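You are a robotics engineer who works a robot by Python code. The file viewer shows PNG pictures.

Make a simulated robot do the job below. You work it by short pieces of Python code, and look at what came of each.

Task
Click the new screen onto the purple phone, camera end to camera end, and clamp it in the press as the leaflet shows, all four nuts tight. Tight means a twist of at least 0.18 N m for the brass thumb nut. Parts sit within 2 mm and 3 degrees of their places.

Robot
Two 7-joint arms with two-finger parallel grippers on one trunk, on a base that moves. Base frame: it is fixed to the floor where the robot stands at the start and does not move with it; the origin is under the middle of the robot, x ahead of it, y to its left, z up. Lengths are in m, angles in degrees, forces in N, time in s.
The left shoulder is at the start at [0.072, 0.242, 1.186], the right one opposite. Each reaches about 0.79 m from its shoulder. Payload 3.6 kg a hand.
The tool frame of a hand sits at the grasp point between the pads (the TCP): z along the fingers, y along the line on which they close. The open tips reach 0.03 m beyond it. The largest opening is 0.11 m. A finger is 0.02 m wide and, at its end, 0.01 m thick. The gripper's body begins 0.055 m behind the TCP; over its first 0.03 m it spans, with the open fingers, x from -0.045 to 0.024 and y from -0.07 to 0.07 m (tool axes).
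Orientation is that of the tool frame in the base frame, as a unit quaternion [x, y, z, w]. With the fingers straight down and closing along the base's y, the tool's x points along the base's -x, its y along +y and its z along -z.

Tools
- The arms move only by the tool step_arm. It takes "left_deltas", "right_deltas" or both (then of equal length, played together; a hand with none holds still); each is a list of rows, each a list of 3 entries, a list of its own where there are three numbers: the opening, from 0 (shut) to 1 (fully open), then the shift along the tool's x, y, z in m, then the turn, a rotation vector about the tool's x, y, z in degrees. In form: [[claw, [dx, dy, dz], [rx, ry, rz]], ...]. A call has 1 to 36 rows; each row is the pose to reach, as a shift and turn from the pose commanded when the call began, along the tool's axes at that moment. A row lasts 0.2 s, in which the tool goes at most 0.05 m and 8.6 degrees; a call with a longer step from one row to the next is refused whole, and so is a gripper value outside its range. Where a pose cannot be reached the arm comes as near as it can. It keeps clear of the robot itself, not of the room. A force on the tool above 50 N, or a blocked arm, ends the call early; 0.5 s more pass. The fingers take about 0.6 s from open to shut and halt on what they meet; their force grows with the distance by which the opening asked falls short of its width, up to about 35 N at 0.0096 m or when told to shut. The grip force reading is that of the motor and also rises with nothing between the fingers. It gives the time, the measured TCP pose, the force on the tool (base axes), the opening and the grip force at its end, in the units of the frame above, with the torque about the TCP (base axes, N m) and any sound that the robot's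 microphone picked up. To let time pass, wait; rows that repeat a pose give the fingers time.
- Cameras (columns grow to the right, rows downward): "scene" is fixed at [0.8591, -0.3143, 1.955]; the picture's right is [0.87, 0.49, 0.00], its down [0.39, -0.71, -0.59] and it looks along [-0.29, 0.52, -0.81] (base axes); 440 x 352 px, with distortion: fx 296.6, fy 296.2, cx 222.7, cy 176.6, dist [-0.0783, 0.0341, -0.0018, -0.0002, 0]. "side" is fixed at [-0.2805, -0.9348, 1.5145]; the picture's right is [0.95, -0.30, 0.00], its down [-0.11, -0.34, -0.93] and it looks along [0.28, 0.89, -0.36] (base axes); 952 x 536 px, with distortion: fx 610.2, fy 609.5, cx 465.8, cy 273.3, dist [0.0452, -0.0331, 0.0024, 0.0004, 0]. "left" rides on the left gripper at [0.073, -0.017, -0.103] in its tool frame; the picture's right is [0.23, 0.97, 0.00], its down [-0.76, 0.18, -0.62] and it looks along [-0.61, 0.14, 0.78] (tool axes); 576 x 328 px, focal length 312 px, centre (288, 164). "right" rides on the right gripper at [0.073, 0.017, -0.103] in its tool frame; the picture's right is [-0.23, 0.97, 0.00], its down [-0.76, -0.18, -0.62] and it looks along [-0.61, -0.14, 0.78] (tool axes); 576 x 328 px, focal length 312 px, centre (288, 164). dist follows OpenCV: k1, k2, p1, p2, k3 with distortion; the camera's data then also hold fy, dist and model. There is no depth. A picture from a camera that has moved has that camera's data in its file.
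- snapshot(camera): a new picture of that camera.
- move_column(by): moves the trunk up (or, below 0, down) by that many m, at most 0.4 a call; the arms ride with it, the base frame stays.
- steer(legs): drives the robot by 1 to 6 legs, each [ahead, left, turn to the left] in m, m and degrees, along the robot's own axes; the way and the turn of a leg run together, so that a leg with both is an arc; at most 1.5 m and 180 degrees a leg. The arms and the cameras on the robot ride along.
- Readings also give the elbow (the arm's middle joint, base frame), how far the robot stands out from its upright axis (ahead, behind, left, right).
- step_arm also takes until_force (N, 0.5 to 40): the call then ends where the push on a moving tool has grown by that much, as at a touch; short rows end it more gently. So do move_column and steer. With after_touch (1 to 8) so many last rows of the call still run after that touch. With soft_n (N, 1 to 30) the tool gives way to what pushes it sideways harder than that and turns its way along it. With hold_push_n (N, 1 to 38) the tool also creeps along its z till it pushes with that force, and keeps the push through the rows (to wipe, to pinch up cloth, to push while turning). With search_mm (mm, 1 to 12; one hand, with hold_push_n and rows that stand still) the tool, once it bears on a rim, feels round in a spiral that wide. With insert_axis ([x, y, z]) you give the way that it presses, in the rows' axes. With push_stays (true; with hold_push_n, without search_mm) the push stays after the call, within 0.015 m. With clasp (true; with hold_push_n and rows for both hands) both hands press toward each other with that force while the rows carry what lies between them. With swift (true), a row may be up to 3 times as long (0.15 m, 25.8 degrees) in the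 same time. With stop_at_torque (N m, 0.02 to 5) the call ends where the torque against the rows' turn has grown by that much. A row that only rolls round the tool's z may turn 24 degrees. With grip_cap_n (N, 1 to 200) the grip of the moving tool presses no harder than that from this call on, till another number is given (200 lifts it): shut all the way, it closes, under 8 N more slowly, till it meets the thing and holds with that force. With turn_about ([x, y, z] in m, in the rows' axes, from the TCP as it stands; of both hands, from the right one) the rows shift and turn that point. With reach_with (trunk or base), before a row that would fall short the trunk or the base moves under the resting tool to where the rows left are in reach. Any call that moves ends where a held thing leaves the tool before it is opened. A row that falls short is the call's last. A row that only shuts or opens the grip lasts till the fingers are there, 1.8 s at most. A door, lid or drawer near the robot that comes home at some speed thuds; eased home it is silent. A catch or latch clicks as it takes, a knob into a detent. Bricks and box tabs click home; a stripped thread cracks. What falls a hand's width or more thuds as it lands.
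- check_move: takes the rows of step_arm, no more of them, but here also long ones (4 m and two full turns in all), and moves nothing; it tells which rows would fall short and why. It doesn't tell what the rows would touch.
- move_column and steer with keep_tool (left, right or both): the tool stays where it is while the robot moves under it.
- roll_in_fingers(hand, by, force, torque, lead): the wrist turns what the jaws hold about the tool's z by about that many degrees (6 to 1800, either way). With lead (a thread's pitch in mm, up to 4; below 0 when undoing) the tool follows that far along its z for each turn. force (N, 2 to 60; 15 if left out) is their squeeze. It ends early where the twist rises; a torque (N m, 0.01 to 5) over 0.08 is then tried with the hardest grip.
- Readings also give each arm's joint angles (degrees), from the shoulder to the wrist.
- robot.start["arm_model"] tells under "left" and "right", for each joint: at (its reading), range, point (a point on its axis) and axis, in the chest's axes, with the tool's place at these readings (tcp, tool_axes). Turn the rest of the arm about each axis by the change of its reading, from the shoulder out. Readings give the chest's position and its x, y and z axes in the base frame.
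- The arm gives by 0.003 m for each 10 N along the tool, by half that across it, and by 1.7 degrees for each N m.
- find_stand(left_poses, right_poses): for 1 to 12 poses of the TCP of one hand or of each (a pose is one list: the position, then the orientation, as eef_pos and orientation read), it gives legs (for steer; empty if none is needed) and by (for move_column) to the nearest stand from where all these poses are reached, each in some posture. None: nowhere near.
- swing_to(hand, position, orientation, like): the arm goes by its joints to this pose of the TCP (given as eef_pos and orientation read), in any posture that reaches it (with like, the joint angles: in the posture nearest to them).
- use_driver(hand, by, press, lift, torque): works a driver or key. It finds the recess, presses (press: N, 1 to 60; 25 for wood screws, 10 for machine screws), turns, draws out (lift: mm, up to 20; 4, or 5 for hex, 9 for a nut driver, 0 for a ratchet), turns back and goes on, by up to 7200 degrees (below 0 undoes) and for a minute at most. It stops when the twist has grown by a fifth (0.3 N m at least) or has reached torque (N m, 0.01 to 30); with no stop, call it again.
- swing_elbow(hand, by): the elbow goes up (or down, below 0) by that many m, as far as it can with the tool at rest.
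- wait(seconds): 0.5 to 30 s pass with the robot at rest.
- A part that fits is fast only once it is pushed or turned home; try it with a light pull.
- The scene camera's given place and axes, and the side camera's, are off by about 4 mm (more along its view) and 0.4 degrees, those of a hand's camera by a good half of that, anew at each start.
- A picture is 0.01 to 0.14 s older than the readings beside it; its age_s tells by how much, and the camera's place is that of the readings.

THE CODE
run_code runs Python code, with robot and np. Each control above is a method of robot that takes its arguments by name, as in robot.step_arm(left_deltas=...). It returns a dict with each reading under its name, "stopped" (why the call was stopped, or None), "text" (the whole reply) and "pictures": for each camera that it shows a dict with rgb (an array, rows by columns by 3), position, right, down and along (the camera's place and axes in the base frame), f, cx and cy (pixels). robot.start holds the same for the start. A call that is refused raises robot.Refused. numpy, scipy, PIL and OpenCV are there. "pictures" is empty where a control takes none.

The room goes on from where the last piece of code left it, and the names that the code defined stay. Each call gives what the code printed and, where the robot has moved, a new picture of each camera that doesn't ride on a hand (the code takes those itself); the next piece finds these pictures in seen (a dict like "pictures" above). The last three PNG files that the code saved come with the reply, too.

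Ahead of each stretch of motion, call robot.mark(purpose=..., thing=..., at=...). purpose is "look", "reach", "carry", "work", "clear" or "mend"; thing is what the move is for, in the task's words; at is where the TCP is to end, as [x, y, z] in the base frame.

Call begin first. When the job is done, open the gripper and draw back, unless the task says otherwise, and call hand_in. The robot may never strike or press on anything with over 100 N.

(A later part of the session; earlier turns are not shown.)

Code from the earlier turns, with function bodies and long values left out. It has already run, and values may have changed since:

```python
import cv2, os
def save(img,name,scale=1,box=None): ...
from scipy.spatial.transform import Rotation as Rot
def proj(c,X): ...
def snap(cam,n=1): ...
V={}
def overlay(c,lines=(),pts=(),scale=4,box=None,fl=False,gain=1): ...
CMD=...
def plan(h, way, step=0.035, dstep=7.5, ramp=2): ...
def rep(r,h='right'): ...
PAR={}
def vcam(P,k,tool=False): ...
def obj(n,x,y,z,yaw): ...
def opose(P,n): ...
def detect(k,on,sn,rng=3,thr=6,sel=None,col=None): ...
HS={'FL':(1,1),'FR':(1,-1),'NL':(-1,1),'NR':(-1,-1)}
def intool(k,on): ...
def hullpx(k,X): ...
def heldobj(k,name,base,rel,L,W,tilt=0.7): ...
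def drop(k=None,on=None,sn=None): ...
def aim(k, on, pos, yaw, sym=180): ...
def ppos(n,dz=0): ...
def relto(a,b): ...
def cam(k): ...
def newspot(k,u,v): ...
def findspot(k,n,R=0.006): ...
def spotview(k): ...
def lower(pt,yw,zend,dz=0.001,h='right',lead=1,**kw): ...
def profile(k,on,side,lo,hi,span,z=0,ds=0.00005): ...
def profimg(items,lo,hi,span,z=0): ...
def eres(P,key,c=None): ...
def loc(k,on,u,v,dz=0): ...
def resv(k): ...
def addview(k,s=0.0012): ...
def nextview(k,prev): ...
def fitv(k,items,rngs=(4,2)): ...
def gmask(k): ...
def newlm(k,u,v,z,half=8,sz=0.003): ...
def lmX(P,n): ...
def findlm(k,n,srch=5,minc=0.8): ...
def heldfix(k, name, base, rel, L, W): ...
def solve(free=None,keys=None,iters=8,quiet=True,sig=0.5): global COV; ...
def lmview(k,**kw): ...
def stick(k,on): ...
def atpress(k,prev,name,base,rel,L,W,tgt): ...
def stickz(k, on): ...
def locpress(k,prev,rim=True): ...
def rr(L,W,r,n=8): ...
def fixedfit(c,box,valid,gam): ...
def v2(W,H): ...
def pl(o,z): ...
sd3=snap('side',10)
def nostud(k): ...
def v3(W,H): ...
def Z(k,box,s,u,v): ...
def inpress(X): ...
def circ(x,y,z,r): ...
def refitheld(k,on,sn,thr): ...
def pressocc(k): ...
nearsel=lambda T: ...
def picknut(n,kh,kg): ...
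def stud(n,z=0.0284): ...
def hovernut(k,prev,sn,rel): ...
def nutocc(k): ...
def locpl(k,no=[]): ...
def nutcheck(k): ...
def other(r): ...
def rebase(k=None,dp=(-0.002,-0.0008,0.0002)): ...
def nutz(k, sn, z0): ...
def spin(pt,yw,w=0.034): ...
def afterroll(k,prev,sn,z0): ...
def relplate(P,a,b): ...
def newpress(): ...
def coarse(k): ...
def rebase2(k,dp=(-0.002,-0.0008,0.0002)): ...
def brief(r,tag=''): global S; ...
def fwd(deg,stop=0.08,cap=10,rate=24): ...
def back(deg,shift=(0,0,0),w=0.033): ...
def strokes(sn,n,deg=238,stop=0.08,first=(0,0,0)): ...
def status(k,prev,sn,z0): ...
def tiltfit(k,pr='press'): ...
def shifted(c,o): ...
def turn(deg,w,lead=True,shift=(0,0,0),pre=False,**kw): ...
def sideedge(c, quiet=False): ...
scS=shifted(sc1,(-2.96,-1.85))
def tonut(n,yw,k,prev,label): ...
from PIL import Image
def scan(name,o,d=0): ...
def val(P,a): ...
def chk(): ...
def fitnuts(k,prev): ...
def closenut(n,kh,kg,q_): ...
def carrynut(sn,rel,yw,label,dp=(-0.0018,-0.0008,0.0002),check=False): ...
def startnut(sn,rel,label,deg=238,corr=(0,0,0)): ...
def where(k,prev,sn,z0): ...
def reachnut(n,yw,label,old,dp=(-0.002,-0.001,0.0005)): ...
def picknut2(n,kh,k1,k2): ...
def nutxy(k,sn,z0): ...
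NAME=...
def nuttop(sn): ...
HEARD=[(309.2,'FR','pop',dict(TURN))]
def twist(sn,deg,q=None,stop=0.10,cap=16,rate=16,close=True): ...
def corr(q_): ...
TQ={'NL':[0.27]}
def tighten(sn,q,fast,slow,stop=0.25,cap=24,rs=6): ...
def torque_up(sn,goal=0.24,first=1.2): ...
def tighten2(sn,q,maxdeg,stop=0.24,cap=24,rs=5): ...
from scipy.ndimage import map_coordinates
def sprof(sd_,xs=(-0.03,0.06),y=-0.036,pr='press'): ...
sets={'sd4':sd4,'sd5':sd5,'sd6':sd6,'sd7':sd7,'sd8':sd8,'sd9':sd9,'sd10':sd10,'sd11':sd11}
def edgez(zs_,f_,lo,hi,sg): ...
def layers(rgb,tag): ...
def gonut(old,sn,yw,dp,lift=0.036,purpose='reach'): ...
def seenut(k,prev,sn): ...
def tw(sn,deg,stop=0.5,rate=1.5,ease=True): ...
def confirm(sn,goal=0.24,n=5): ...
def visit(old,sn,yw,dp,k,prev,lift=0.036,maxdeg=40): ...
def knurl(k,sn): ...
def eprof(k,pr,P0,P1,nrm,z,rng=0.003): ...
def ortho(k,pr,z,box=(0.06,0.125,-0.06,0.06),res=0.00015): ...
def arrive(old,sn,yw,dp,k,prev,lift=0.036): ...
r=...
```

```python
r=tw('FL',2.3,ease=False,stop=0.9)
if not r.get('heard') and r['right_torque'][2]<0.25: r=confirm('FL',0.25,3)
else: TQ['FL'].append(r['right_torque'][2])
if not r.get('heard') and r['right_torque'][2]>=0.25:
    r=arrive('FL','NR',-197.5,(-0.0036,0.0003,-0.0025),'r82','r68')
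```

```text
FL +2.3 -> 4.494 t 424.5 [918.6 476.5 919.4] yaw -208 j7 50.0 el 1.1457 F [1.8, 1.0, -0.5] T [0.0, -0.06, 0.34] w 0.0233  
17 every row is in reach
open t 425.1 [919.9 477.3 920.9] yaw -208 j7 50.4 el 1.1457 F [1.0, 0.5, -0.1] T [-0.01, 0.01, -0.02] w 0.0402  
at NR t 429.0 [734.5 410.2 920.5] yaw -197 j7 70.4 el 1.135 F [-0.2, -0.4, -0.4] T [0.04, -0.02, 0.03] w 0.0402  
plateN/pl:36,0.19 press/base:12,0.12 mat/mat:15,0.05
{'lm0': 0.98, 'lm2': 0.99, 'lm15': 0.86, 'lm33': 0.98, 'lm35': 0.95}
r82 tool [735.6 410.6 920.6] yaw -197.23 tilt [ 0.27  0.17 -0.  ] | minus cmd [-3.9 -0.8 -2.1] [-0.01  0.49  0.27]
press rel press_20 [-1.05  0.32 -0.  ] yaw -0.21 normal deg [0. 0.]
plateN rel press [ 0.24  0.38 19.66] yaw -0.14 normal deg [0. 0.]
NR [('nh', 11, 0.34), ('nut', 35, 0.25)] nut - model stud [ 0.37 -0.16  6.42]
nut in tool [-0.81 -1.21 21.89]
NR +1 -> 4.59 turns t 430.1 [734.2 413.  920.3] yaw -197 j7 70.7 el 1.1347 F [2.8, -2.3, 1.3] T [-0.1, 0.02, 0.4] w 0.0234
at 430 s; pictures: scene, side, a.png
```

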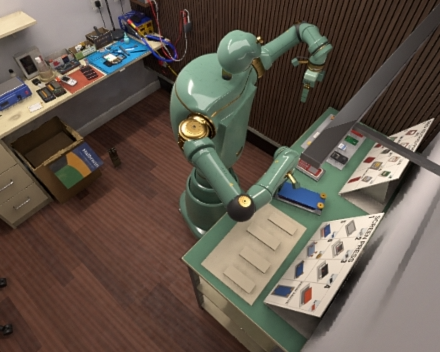

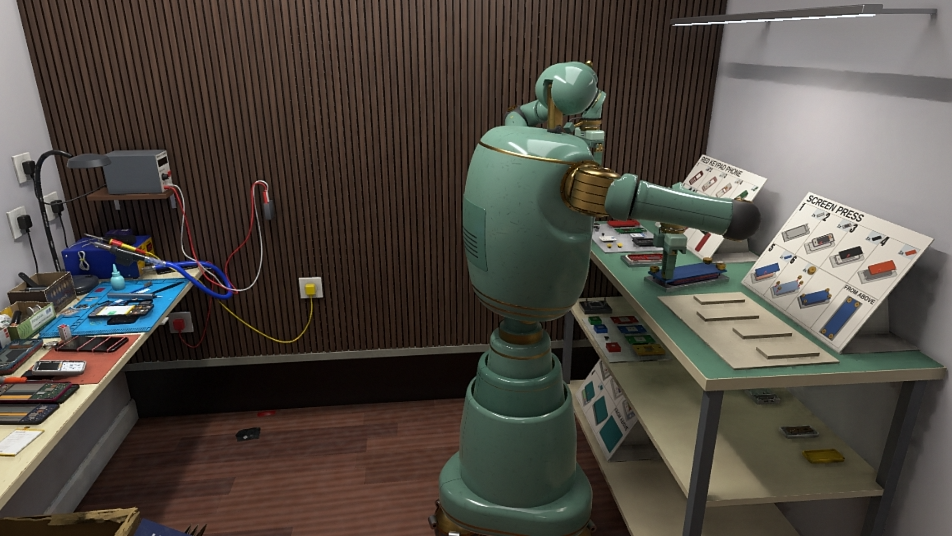

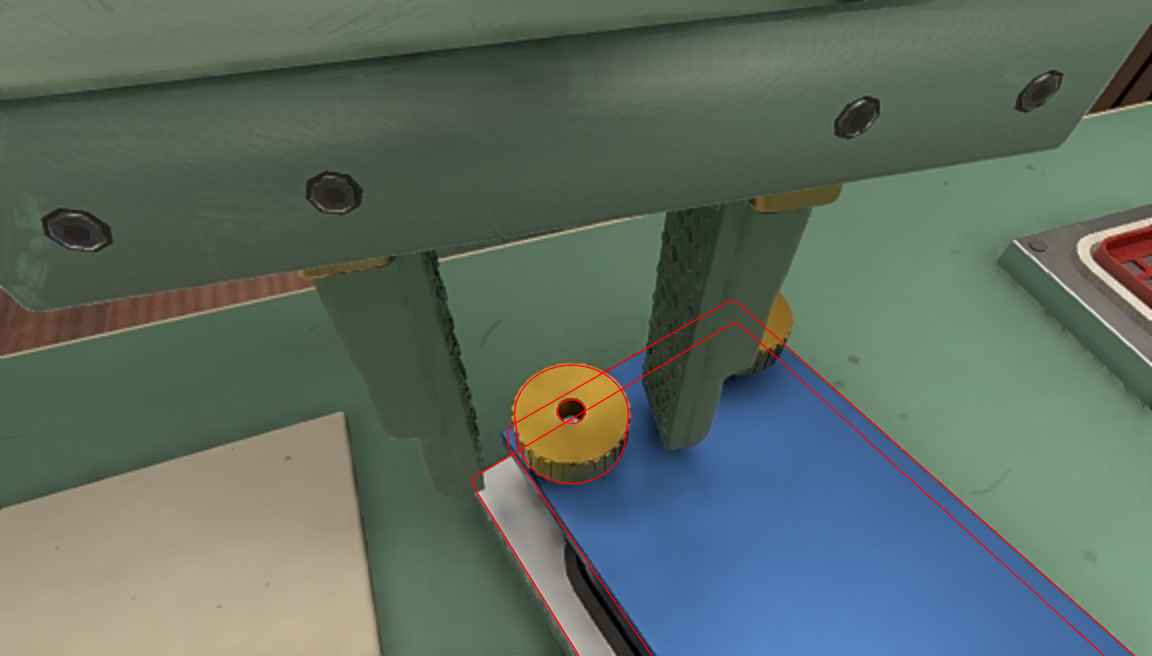

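```python
TQ['NR'].append(0.40)
r=arrive('NR','NL',-191,(-0.0039,-0.0003,-0.0021),'r83','r82',lift=0.024)
if r and not r.get('heard'):
    if 0.11<=r['right_torque'][2]<0.25: r=confirm('NL',0.25,3)
    else: TQ['NL'].append(r['right_torque'][2])
print(TQ,HEARD[-1][:3])
```

```text
11 every row is in reach
open t 430.7 [734.2 412.  919.9] yaw -198 j7 71.4 el 1.1361 F [0.1, 0.1, 0.1] T [-0.01, 0.0, 0.05] w 0.0404  
at NL t 433.2 [729.6 463.9 920.6] yaw -191 j7 68.9 el 1.1371 F [-0.1, 0.4, -1.3] T [0.01, -0.02, -0.01] w 0.0404  
plateN/pl:16,0.08 press/base:21,0.03 mat/mat:8,0.01
{'lm2': 0.99, 'lm3': 0.96, 'lm15': 0.91}
r83 tool [730.8 463.6 921.6] yaw -190.69 tilt [ 0.16  0.39 -0.  ] | minus cmd [-4.1 -0.8 -0.7] [-0.12  0.71  0.32]
press rel press_21 [-0.12 -0.28 -0.  ] yaw 0.11 normal deg [0. 0.]
plateN rel press [ 0.27  0.06 19.72] yaw 0.01 normal deg [0. 0.]
NL [('nh', 12, 0.46), ('nut', 30, 0.2)] nut - model stud [ 0.38 -0.01  6.47]
nut in tool [ 0.63 -0.08 22.76]
NL +1 -> 4.53 turns t 434.4 [731.5 463.5 919.5] yaw -191 j7 69.0 el 1.1332 F [-1.3, -1.5, 2.1] T [0.02, -0.05, 0.44] w 0.0232  
{'NL': [0.27, 0.42, 0.44], 'NR': [0.33, 0.25, 0.4], 'FL': [0.3, 0.34], 'FR': [0.06, 0.24, 0.19, 0.36]} (374.9, 'FR', 'snap')
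at 434 s; pictures: scene, side, a.png
```

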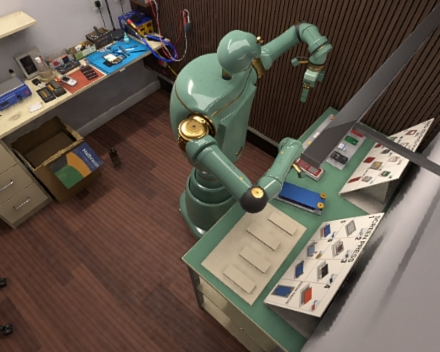

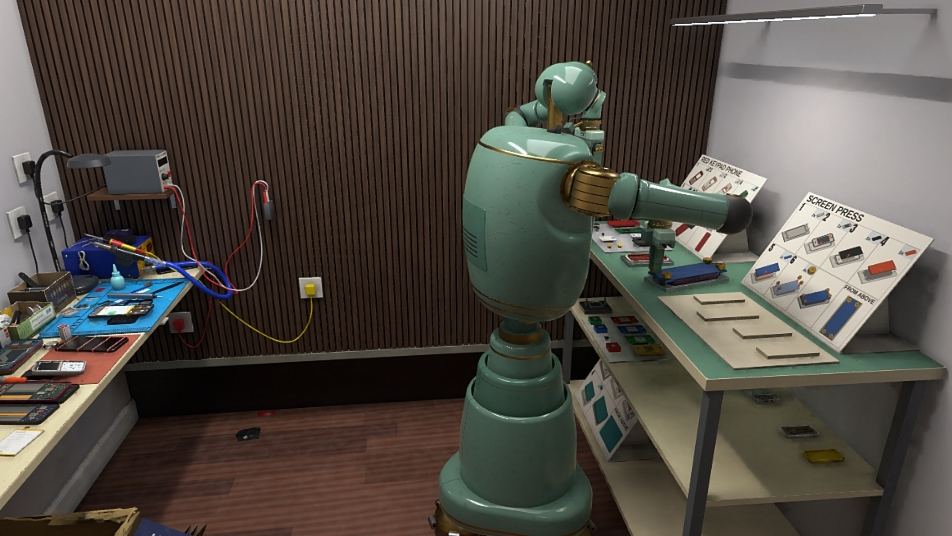

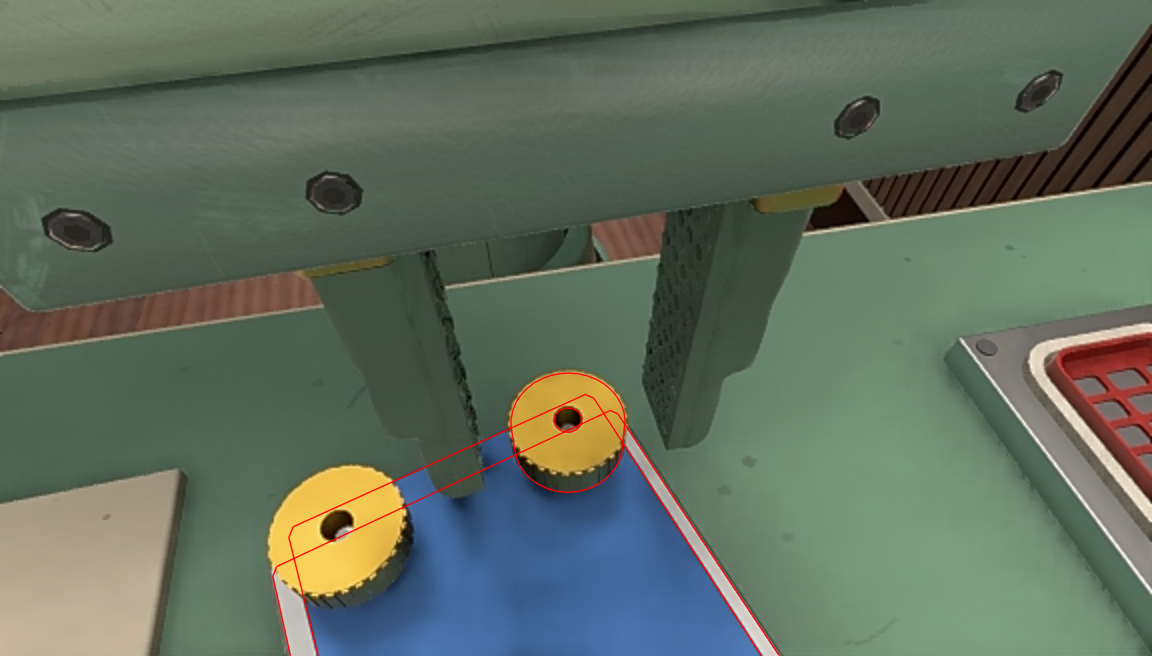

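```python
sd12=shifted(snap('side',24),(0.88,-3.87));layers(sd12['rgb'],'now ')
def padline(pr,off,z,L=0.157,W=0.0715,r_=0.0067):
    p_,R_=opose(PAR,pr);A=np.linspace(0,2*np.pi,81)+1e-3
    return np.c_[off[0]+np.sign(np.cos(A))*(L/2-r_)+r_*np.cos(A),off[1]+np.sign(np.sin(A))*(W/2-r_)+r_*np.sin(A),0*A+z]@R_.T+p_
def xprof(rgb,pr,y,zs_,xr):
    p_,R_=opose(PAR,pr);xx=np.arange(*xr,0.00025);X=np.array([(a,y,b) for a in xx for b in zs_])@R_.T+p_;uv=proj(sd12,X)
    return xx*1000,np.stack([map_coordinates(rgb[...,i].astype(float),[uv[:,1],uv[:,0]],order=3).reshape(len(xx),-1).mean(1) for i in range(3)],1)
for nm_,rgb,pr in[('sd3',sd3['rgb'],'press_0')]+[(q,sets[q]['rgb'],'press') for q in sets]+[('now',sd12['rgb'],'press')]:
    xx,Pf=xprof(rgb,pr,-0.036,np.linspace(0.0115,0.0145,5),(0.06,0.125));pe=edgez(xx,Pf[:,0],68,84,-1)
    xx,Pf=xprof(rgb,pr,-0.036,np.linspace(0.0115,0.0145,5),(-0.095,-0.06));pn_=edgez(xx,Pf[:,0],-88,-68,1)
    xx,Pf=xprof(rgb,pr,0.049,np.linspace(-0.009,-0.003,5),(-0.125,-0.095));be=edgez(xx,Pf@[.3,.59,.11],-118,-102,-1)
    print(nm_,'pad far end %.2f  near end %.2f  base end %.2f  -> far-base %.2f near-base %.2f'%(pe,pn_,be,pe-be,pn_-be))
save(np.vstack([overlay(sd12,scale=13,box=(640,252,735,295),gain=1.5),overlay(sd12,[padline('press',(0,0),0.0095),padline('press',(0,0),0,0.2203,0.0978,0.0001)],scale=13,box=(640,252,735,295),gain=1.5)]),'b.png')
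relto('press','press_0')
```

```text
now  base -2.89 plate 21.62 padlo 12.23 | base -2.48 plate 21.73 padlo 12.16 | base -2.29 plate 21.58 padlo 12.03 | left 22.96
sd3 pad far end 68.65  near end -80.39  base end -110.37  -> far-base 179.02 near-base 29.98
sd4 pad far end 78.58  near end -73.58  base end -110.95  -> far-base 189.54 near-base 37.38
sd5 pad far end 78.59  near end -73.60  base end -110.97  -> far-base 189.56 near-base 37.36
sd6 pad far end 78.73  near end -75.98  base end -110.92  -> far-base 189.65 near-base 34.94
sd7 pad far end 78.72  near end -75.20  base end -110.77  -> far-base 189.49 near-base 35.57
sd8 pad far end 78.74  near end -75.63  base end -110.78  -> far-base 189.52 near-base 35.15
sd9 pad far end 78.74  near end -77.28  base end -110.51  -> far-base 189.25 near-base 33.23
sd10 pad far end 78.96  near end -76.67  base end -110.52  -> far-base 189.48 near-base 33.84
sd11 pad far end 81.70  near end -76.15  base end -110.32  -> far-base 192.02 near-base 34.18
now pad far end 81.77  near end -75.39  base end -110.26  -> far-base 192.03 near-base 34.87
press rel press_0 [-0.33 -4.29 -0.04] yaw 1.14 normal deg [0. 0.]
at 434 s; pictures: b.png
```

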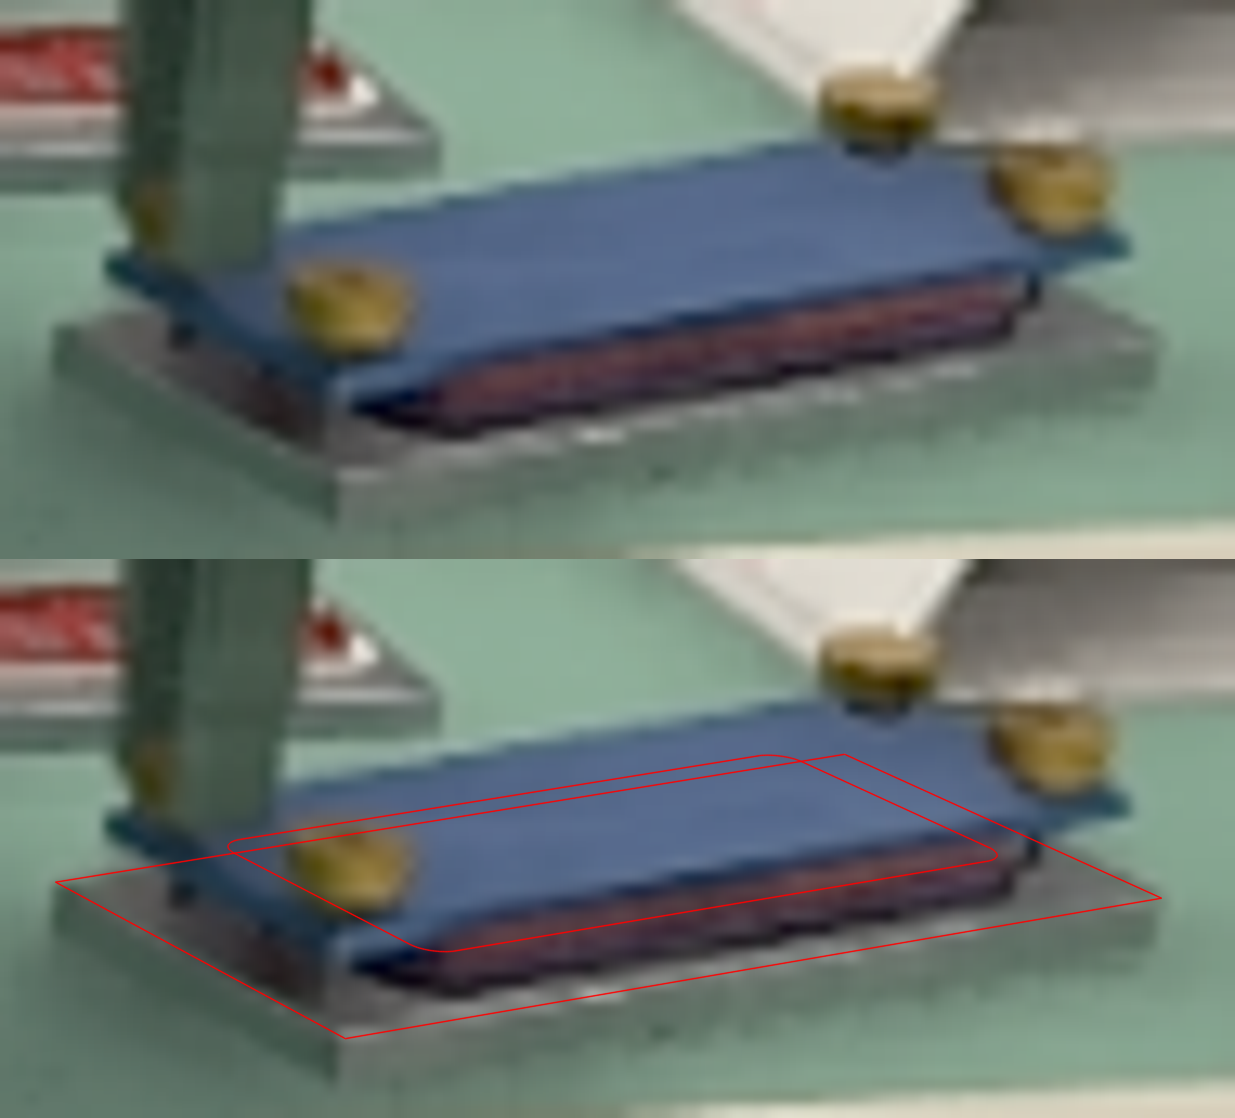

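```python
c=CMD['right'];p0=c['p'].copy();y0=c['yaw'];pe_=np.array([0.825,0.275,0.962]);ye=-266
Q=plan('right',[(p0+[0,0,0.025],y0,.04),(p0*0.75+pe_*0.25+[0,0,0.04],y0*0.78+ye*0.22,.075),(pe_,ye,.11)],0.022,6.5)
def Rout(y): 
    f=(y-y0)/(ye-y0);return Rot.from_rotvec([0,0,y0-y],degrees=True)*Rot.from_rotvec([0,-22*f,0],degrees=True)
rows_out=[[float(min(1,q[4]/0.11)),[float(a) for a in c['R'].inv().apply(q[:3]-p0)],[float(a) for a in Rout(q[3]).as_rotvec(degrees=True)]] for q in Q]
print(Q.round(3));print(robot.check_move(right_deltas=rows_out)['text'])
Re=c['R']*Rout(ye);print(Re.as_matrix().round(2))
ct=vcam(PAR,'r83',True);X=np.vstack([padline('press',(0,0),0.012)[[40,50,60,70]],[stud(n) for n in HS]])
print(proj(ct,Re.inv().apply(X-(pe_+[-0.004,0,-0.002]))).round(0))
print(proj(ct,np.array([(x,s_*0.055,z) for s_ in(1,-1) for x,z in((0.01,0.03),(-0.01,0.03),(-0.01,-0.01))])).round(0))
```

```text
[[   0.735    0.464    0.929 -192.2      0.012]
 [   0.735    0.464    0.943 -192.2      0.035]
 [   0.74     0.454    0.96  -195.764    0.057]
 [   0.749    0.436    0.968 -201.892    0.067]
 [   0.758    0.417    0.972 -208.302    0.075]
 [   0.766    0.4      0.972 -214.713    0.082]
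 [   0.774    0.383    0.971 -221.124    0.088]
 [   0.782    0.366    0.971 -227.535    0.093]
 [   0.789    0.35     0.971 -233.946    0.098]
 [   0.797    0.334    0.97  -240.357    0.102]
 [   0.804    0.319    0.969 -246.767    0.106]
 [   0.811    0.304    0.967 -253.178    0.108]
 [   0.818    0.289    0.965 -259.589    0.109]
 [   0.823    0.28     0.963 -263.863    0.11 ]
 [   0.825    0.275    0.962 -266.       0.11 ]]
every row is in reach
[[ 0.07 -1.   -0.02]
 [-0.92 -0.07  0.38]
 [-0.38 -0.01 -0.93]]
[[382. 136.]
 [380. 134.]
 [218. 163.]
 [214. 164.]
 [221. 206.]
 [199. 187.]
 [400. 176.]
 [406. 150.]]
[[413.  64.]
 [412. 105.]
 [447. 158.]
 [174. 116.]
 [191. 149.]
 [168. 206.]]
at 434 s; pictures: scene, side
```

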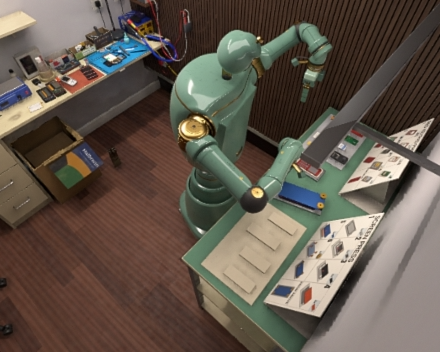

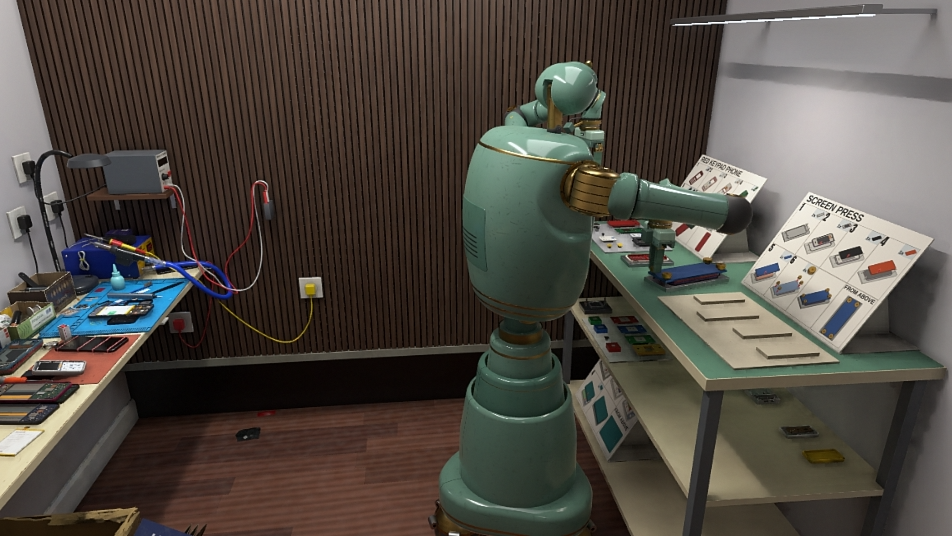

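```python
robot.mark(purpose='clear',thing='the press',at=[float(a) for a in pe_+[-0.004,0,-0.002]])
r=robot.step_arm(right_deltas=[[0.04/0.11,[0,0,0],[0,0,0]]],grip_cap_n=200);CMD['right']['w']=0.04;brief(r,'open');c=CMD['right']
if not r.get('heard'):
    Q=plan('right',[(p0+[0,0,0.028],y0,.04),(p0*0.75+pe_*0.25+[0,0,0.05],y0*0.78+ye*0.22,.075),(pe_,ye,.11)],0.022,6.5)
    rows_out=[[float(min(1,q[4]/0.11)),[float(a) for a in c['R'].inv().apply(q[:3]-p0)],[float(a) for a in Rout(q[3]).as_rotvec(degrees=True)]] for q in Q]
    r=robot.step_arm(right_deltas=rows_out);c.update(p=pe_,R=Re,yaw=ye,w=0.11);rep(r);other(r)
    nextview('r84','r83')
    save(overlay(cam('r84'),scale=6,box=(170,95,440,235),fl=True,gain=1.6),'a.png')
```

```text
open t 434.9 [730.7 463.9 919.3] yaw -192 j7 69.7 el 1.1316 F [0.4, 0.0, 0.2] T [0.0, -0.01, 0.0] w 0.0406  
t 438.7 stopped None pos [0.8216, 0.2754, 0.9591] q [0.719, -0.668, -0.143, -0.129] F [-0.8, -0.1, 0.6] T [-0.02, 0.01, -0.02] w 0.1094 gf 0.0
  j [74.8, 57.3, -68.6, 102.5, -113.4, 96.4, 98.3] elbow [0.5941, 0.0291, 1.1228] base [0.3412, 0.5203, 0.1] chest [0.3958, 0.5195, 1.1901]
   right joints allow a turn about the tool's z of [100.0, -270.0]
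  meas-cmd mm [-3.4  0.4 -2.9] deg [-0.1   0.65  0.27]
['t: 438.7', "right joints allow a turn about the tool's z of: [100.0, -270.0]"]
at 439 s; pictures: scene, side, a.png
```

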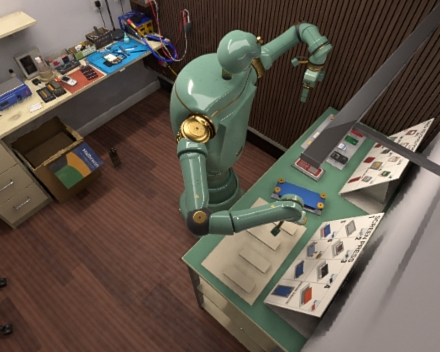

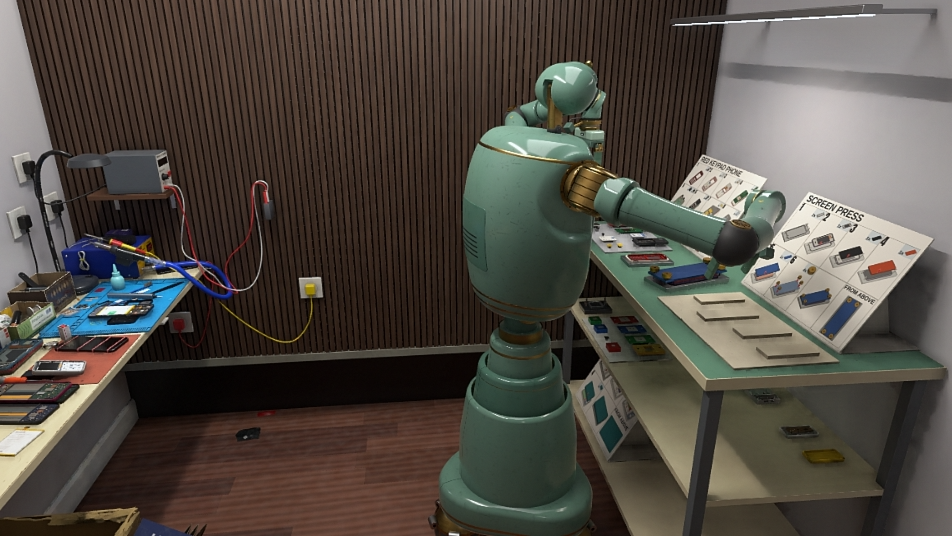

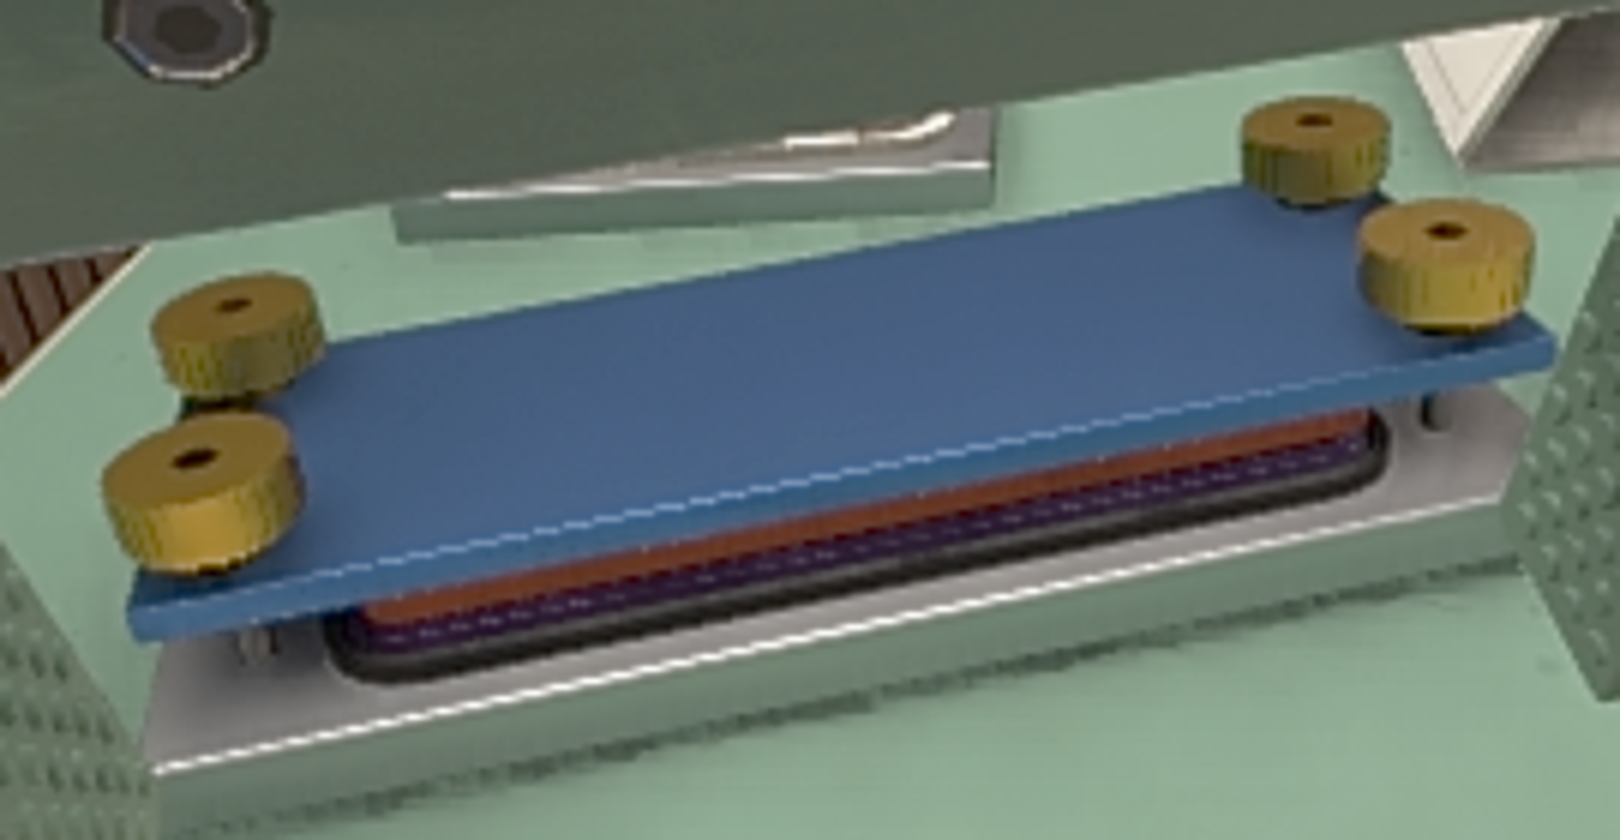

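```python
k='r84';V[k]['rgb']=snap('right',24)['rgb'];ks=[]
for sn in HS: obj('fin'+sn,*(stud(sn)+[0,0,0.0066]),0)
for rng in(5,3,2):
    V[k]['occ']=[];ks=[]
    for sn in HS:
        if detect(k,'fin'+sn,'nut',rng,thr=12): ks.append((k,'fin'+sn,'nut'))
    V[k]['occ']=nutocc(k);detect(k,'plateN','pl',rng,thr=12);ks.append((k,'plateN','pl'))
    solve(free=lambda n:n.startswith('r84.'),keys=ks)
resv(k)
p_,R_=opose(PAR,'press');c_=cam(k);cp=R_.T@(c_['position']-p_);print('camera in press frame',cp)
xs=np.arange(-0.115,0.115,0.00015);zs_=np.arange(0.03,-0.012,-0.00015);G=np.stack(np.meshgrid(xs,zs_),-1).reshape(-1,2)
uv=proj(c_,np.c_[G[:,0],np.full(len(G),-0.031),G[:,1]]@R_.T+p_).reshape(len(zs_),len(xs),2).astype(np.float32)
W_=cv2.remap(np.asarray(c_['rgb']).astype(np.float32),uv[...,0],uv[...,1],cv2.INTER_CUBIC)
for za,zb in((0.0095,0.0085),(0.0085,0.0075),(0.0075,0.0065)):
    m=(zs_<za)&(zs_>zb);f_=(W_[m,:,0]-W_[m,:,2]).mean(0);f2=W_[m,:,0].mean(0)
    a_,b_=edgez(xs*1000,f2,-82,-70,1),edgez(xs*1000,f2,72,83,-1);print('pad ends',round(a_,2),round(b_,2),'centre',round((a_+b_)/2,2))
m=(zs_<0.002)&(zs_>-0.001);f2=W_[m].mean((0,2));a_,b_=edgez(xs*1000,f2,-89,-80,-1),edgez(xs*1000,f2,80,89,1);print('nest ends',round(a_,2),round(b_,2),'centre',round((a_+b_)/2,2))
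for xa in(-0.065,-0.02,0.025):
    m=(xs>xa)&(xs<xa+0.04);f2=W_[::-1][:,m].mean(1);zz=zs_[::-1]*1000
    print('x',xa,'pad lower %.2f'%edgez(zz,f2[:,0],3.5,8.5,1),'plate lower %.2f'%edgez(zz,f2[:,2],8,13,1),'nest foot %.2f'%edgez(zz,f2.mean(1),-9,-4,-1))
im=np.clip(255*(np.clip(W_,0,255)/255)**(1/1.8),0,255).astype(np.uint8)
save(np.vstack([im,np.hstack([cv2.resize(im[70:250,140:395],None,fx=3,fy=3),cv2.resize(im[70:250,1138:1394],None,fx=3,fy=3),np.zeros((540,im.shape[1]-1533,3),np.uint8)])]),'a.png')
relto('press','press_0')
```

```text
finFL/nut:36,0.15 finFR/nut:36,0.20 finNL/nut:32,0.16 finNR/nut:34,0.49 plateN/pl:93,0.14
camera in press frame [-0.0322 -0.2726  0.1615]
pad ends -76.4 80.26 centre 1.93
pad ends -77.29 80.43 centre 1.57
pad ends -77.23 80.54 centre 1.66
nest ends -83.96 84.46 centre 0.25
x -0.065 pad lower 4.83 plate lower 9.31 nest foot -6.87
x -0.02 pad lower 5.03 plate lower 9.39 nest foot -6.80
x 0.025 pad lower 5.22 plate lower 9.40 nest foot -6.86
press rel press_0 [-0.33 -4.29 -0.04] yaw 1.14 normal deg [0. 0.]
at 439 s; pictures: a.png
```

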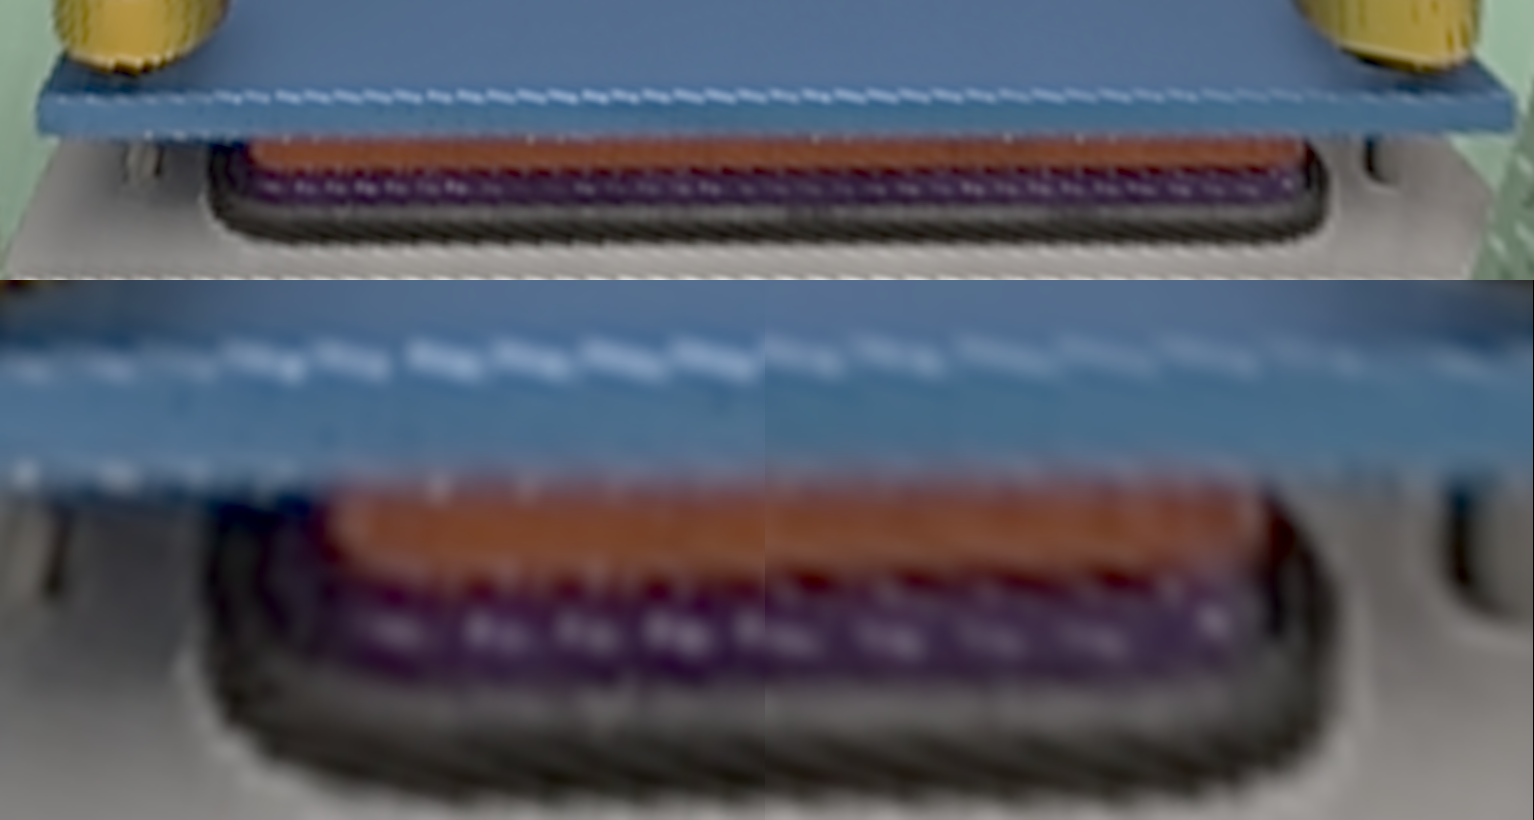

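```python
Y_=W_@np.array([.299,.587,.114]);X_=xs*1000
def half(f_,lo,hi,sg):
    e=edgez(X_,f_,lo,hi,sg);i0=np.interp(e-1.8,X_,f_);i1=np.interp(e+1.8,X_,f_);m=abs(X_-e)<1.8
    return round(e,2),round(e+1.8-((f_[m]-i0)/(i1-i0)).sum()*0.15,2)
for za,zb in((0.0088,0.008),(0.008,0.0072),(0.0072,0.0064)):
    f_=Y_[(zs_<za)&(zs_>zb)].mean(0);a_,b_=half(f_,-81,-72,1),half(f_,76,82.5,-1);print('pad',a_,b_,'centre',np.round((np.array(a_)+b_)/2,2),'len',np.round(np.array(b_)-a_,1))
for za,zb in((0.006,0.003),(0.003,0.0)):
    f_=Y_[(zs_<za)&(zs_>zb)].mean(0);a_,b_=half(f_,-88,-81,-1),half(f_,82,88,1);print('nest',a_,b_,'centre',np.round((np.array(a_)+b_)/2-0.1,2))
xx,Pf=eprof('r84','press',(0,-0.0388),(0,-0.0388),(1,0),0.0172,rng=0.114);L_=Pf@[.299,.587,.114]
print('plate ends',edgez(xx,Pf[:,0],-111,-104,-1),edgez(xx,Pf[:,0],104,110,1))
g_=np.clip(255*(np.clip(Y_,0,255)/110)**0.6,0,255).astype(np.uint8)
im=np.hstack([cv2.resize(g_[110:250,170:320],None,fx=5,fy=5),cv2.resize(g_[110:250,1214:1364],None,fx=5,fy=5)]);save(np.dstack([im]*3),'a.png')
print(np.round(np.asarray(c_['rgb']).astype(float)[158:172,206:222]@[.299,.587,.114]).astype(int))
print(np.round(np.asarray(c_['rgb']).astype(float)[128:142,376:392]@[.299,.587,.114]).astype(int))
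scF=snap('scene',6);save(np.hstack([np.array(Image.fromarray(np.asarray(q['rgb']).astype(np.uint8)).crop((170,90,440,330)).resize((810,720),Image.BICUBIC)) for q in(scS,scF)]),'b.png')
```

```text
pad (np.float64(-76.63), np.float64(-77.67)) (np.float64(80.35), np.float64(82.41)) centre [1.86 2.37] len [157.  160.1]
pad (np.float64(-77.25), np.float64(-77.46)) (np.float64(80.47), np.float64(75.47)) centre [ 1.61 -0.99] len [157.7 152.9]
pad (np.float64(-77.09), np.float64(-77.28)) (np.float64(80.55), np.float64(79.84)) centre [1.73 1.28] len [157.6 157.1]
nest (np.float64(-84.12), np.float64(-84.05)) (np.float64(83.95), np.float64(84.0)) centre [-0.19 -0.12]
nest (np.float64(-83.96), np.float64(-83.02)) (np.float64(84.51), np.float64(84.0)) centre [0.18 0.39]
plate ends -107.13848651011719 107.57560495812025
[[67 78 44 17 16 22 23 20 15 17 15 14 20 34 29 25]
 [58 70 39 12 13 22 17 19 20 17 13 15 17 16 15 14]
 [56 63 28  6 14  4 16 25 44 20 17 15 16 14 18 11]
 [51 60 20  3  7  1 20 22 20 16 27 11  7  6 15 23]
 [45 54 17  4  8  1 10 21 27 24 21 23 32 32 34 35]
 [42 46 26  4  6  1 12 25 31 33 32 34 33 30 32 34]
 [41 44 45 11  2  3 23 28 29 32 30 35 35 29 33 36]
 [41 43 45 32  5  5 35 27 26 30 29 36 38 33 39 41]
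 [40 43 46 47 32 13 36 33 34 44 43 47 54 52 52 51]
 [42 40 43 45 49 41 50 55 53 52 51 50 49 49 49 50]
 [43 41 52 51 51 50 50 49 50 50 50 49 49 49 49 49]
 [50 49 50 50 49 50 49 49 49 49 49 49 49 49 49 49]
 [48 49 49 49 48 48 48 48 48 47 48 49 49 49 49 56]
 [48 48 47 47 47 46 48 47 47 49 51 64 65 67 68 67]]
[[12  6  5  6  4  1  1  3  1  3 17 17 15 15 15 15]
 [ 8  5  2  5  6  5  1  3  3  1 12 16 13 13 13 13]
 [ 9  7  5  4  4  4  1  3  3  2 10 18 15 14 13 13]
 [26 17  6  3  3  4  1  0  1  0  7 15 12 13 14 19]
 [30 35 25  6  2  2  1  3  2  5 12 21 19 28 38 65]
 [29 35 30 14  8  7 16 33 26 37 45 64 59 57 55 56]
 [32 36 35 32 38 44 60 57 54 55 55 56 54 54 52 52]
 [50 54 55 53 52 52 53 53 52 49 51 51 52 52 51 51]
 [50 50 51 51 45 49 50 50 50 49 50 50 50 44 49 49]
 [46 49 48 50 49 49 49 49 46 47 47 48 51 49 50 52]
 [48 49 48 49 48 47 47 53 47 49 51 54 68 63 57 52]
 [47 48 51 51 50 51 61 97 81 84 78 64 41 36 32 29]
 [53 53 86 83 83 85 65 50 45 46 43 40 36 35 32 29]
 [91 53 52 50 49 49 45 43 42 43 41 39 37 35 32 28]]
at 439 s; pictures: a.png, b.png
```

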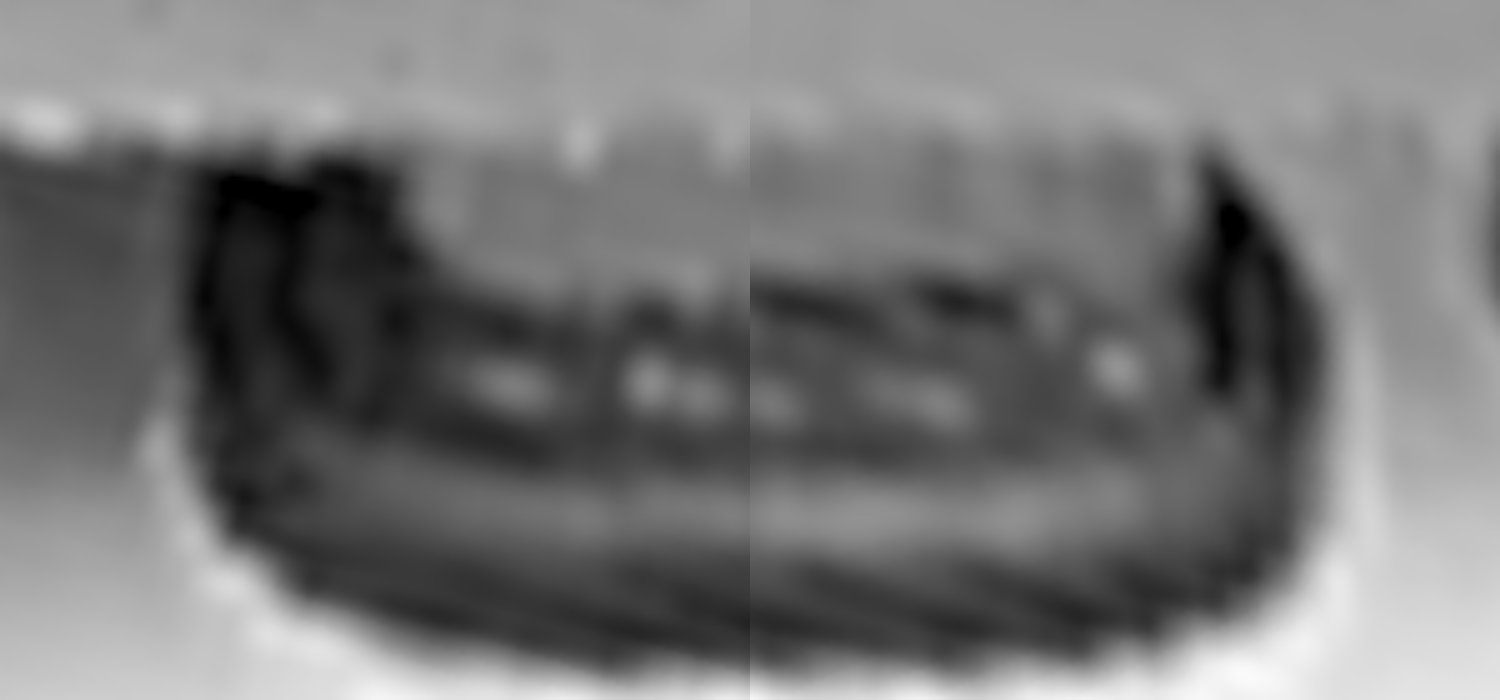

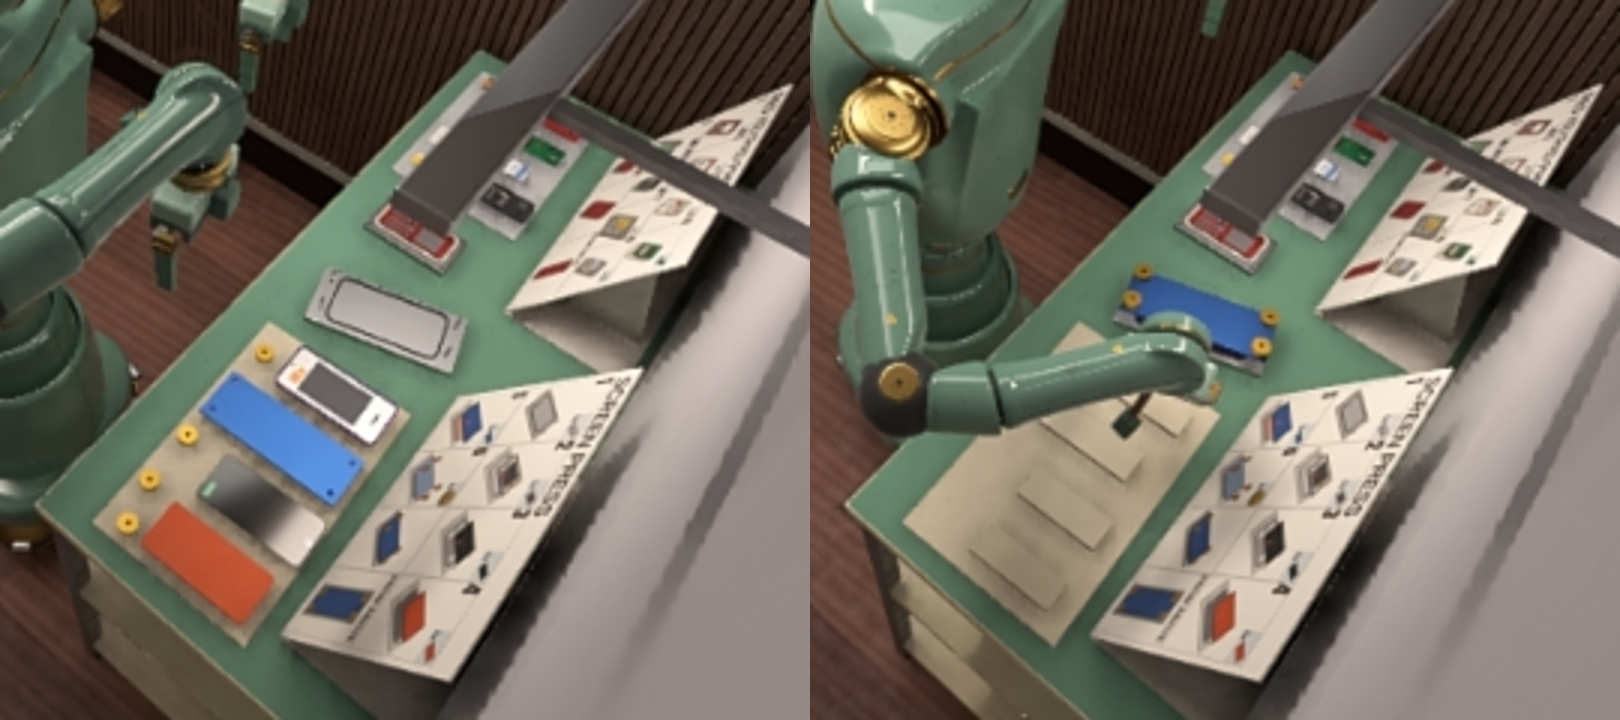

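Request:
hand_in()

```text
Handed in.
```

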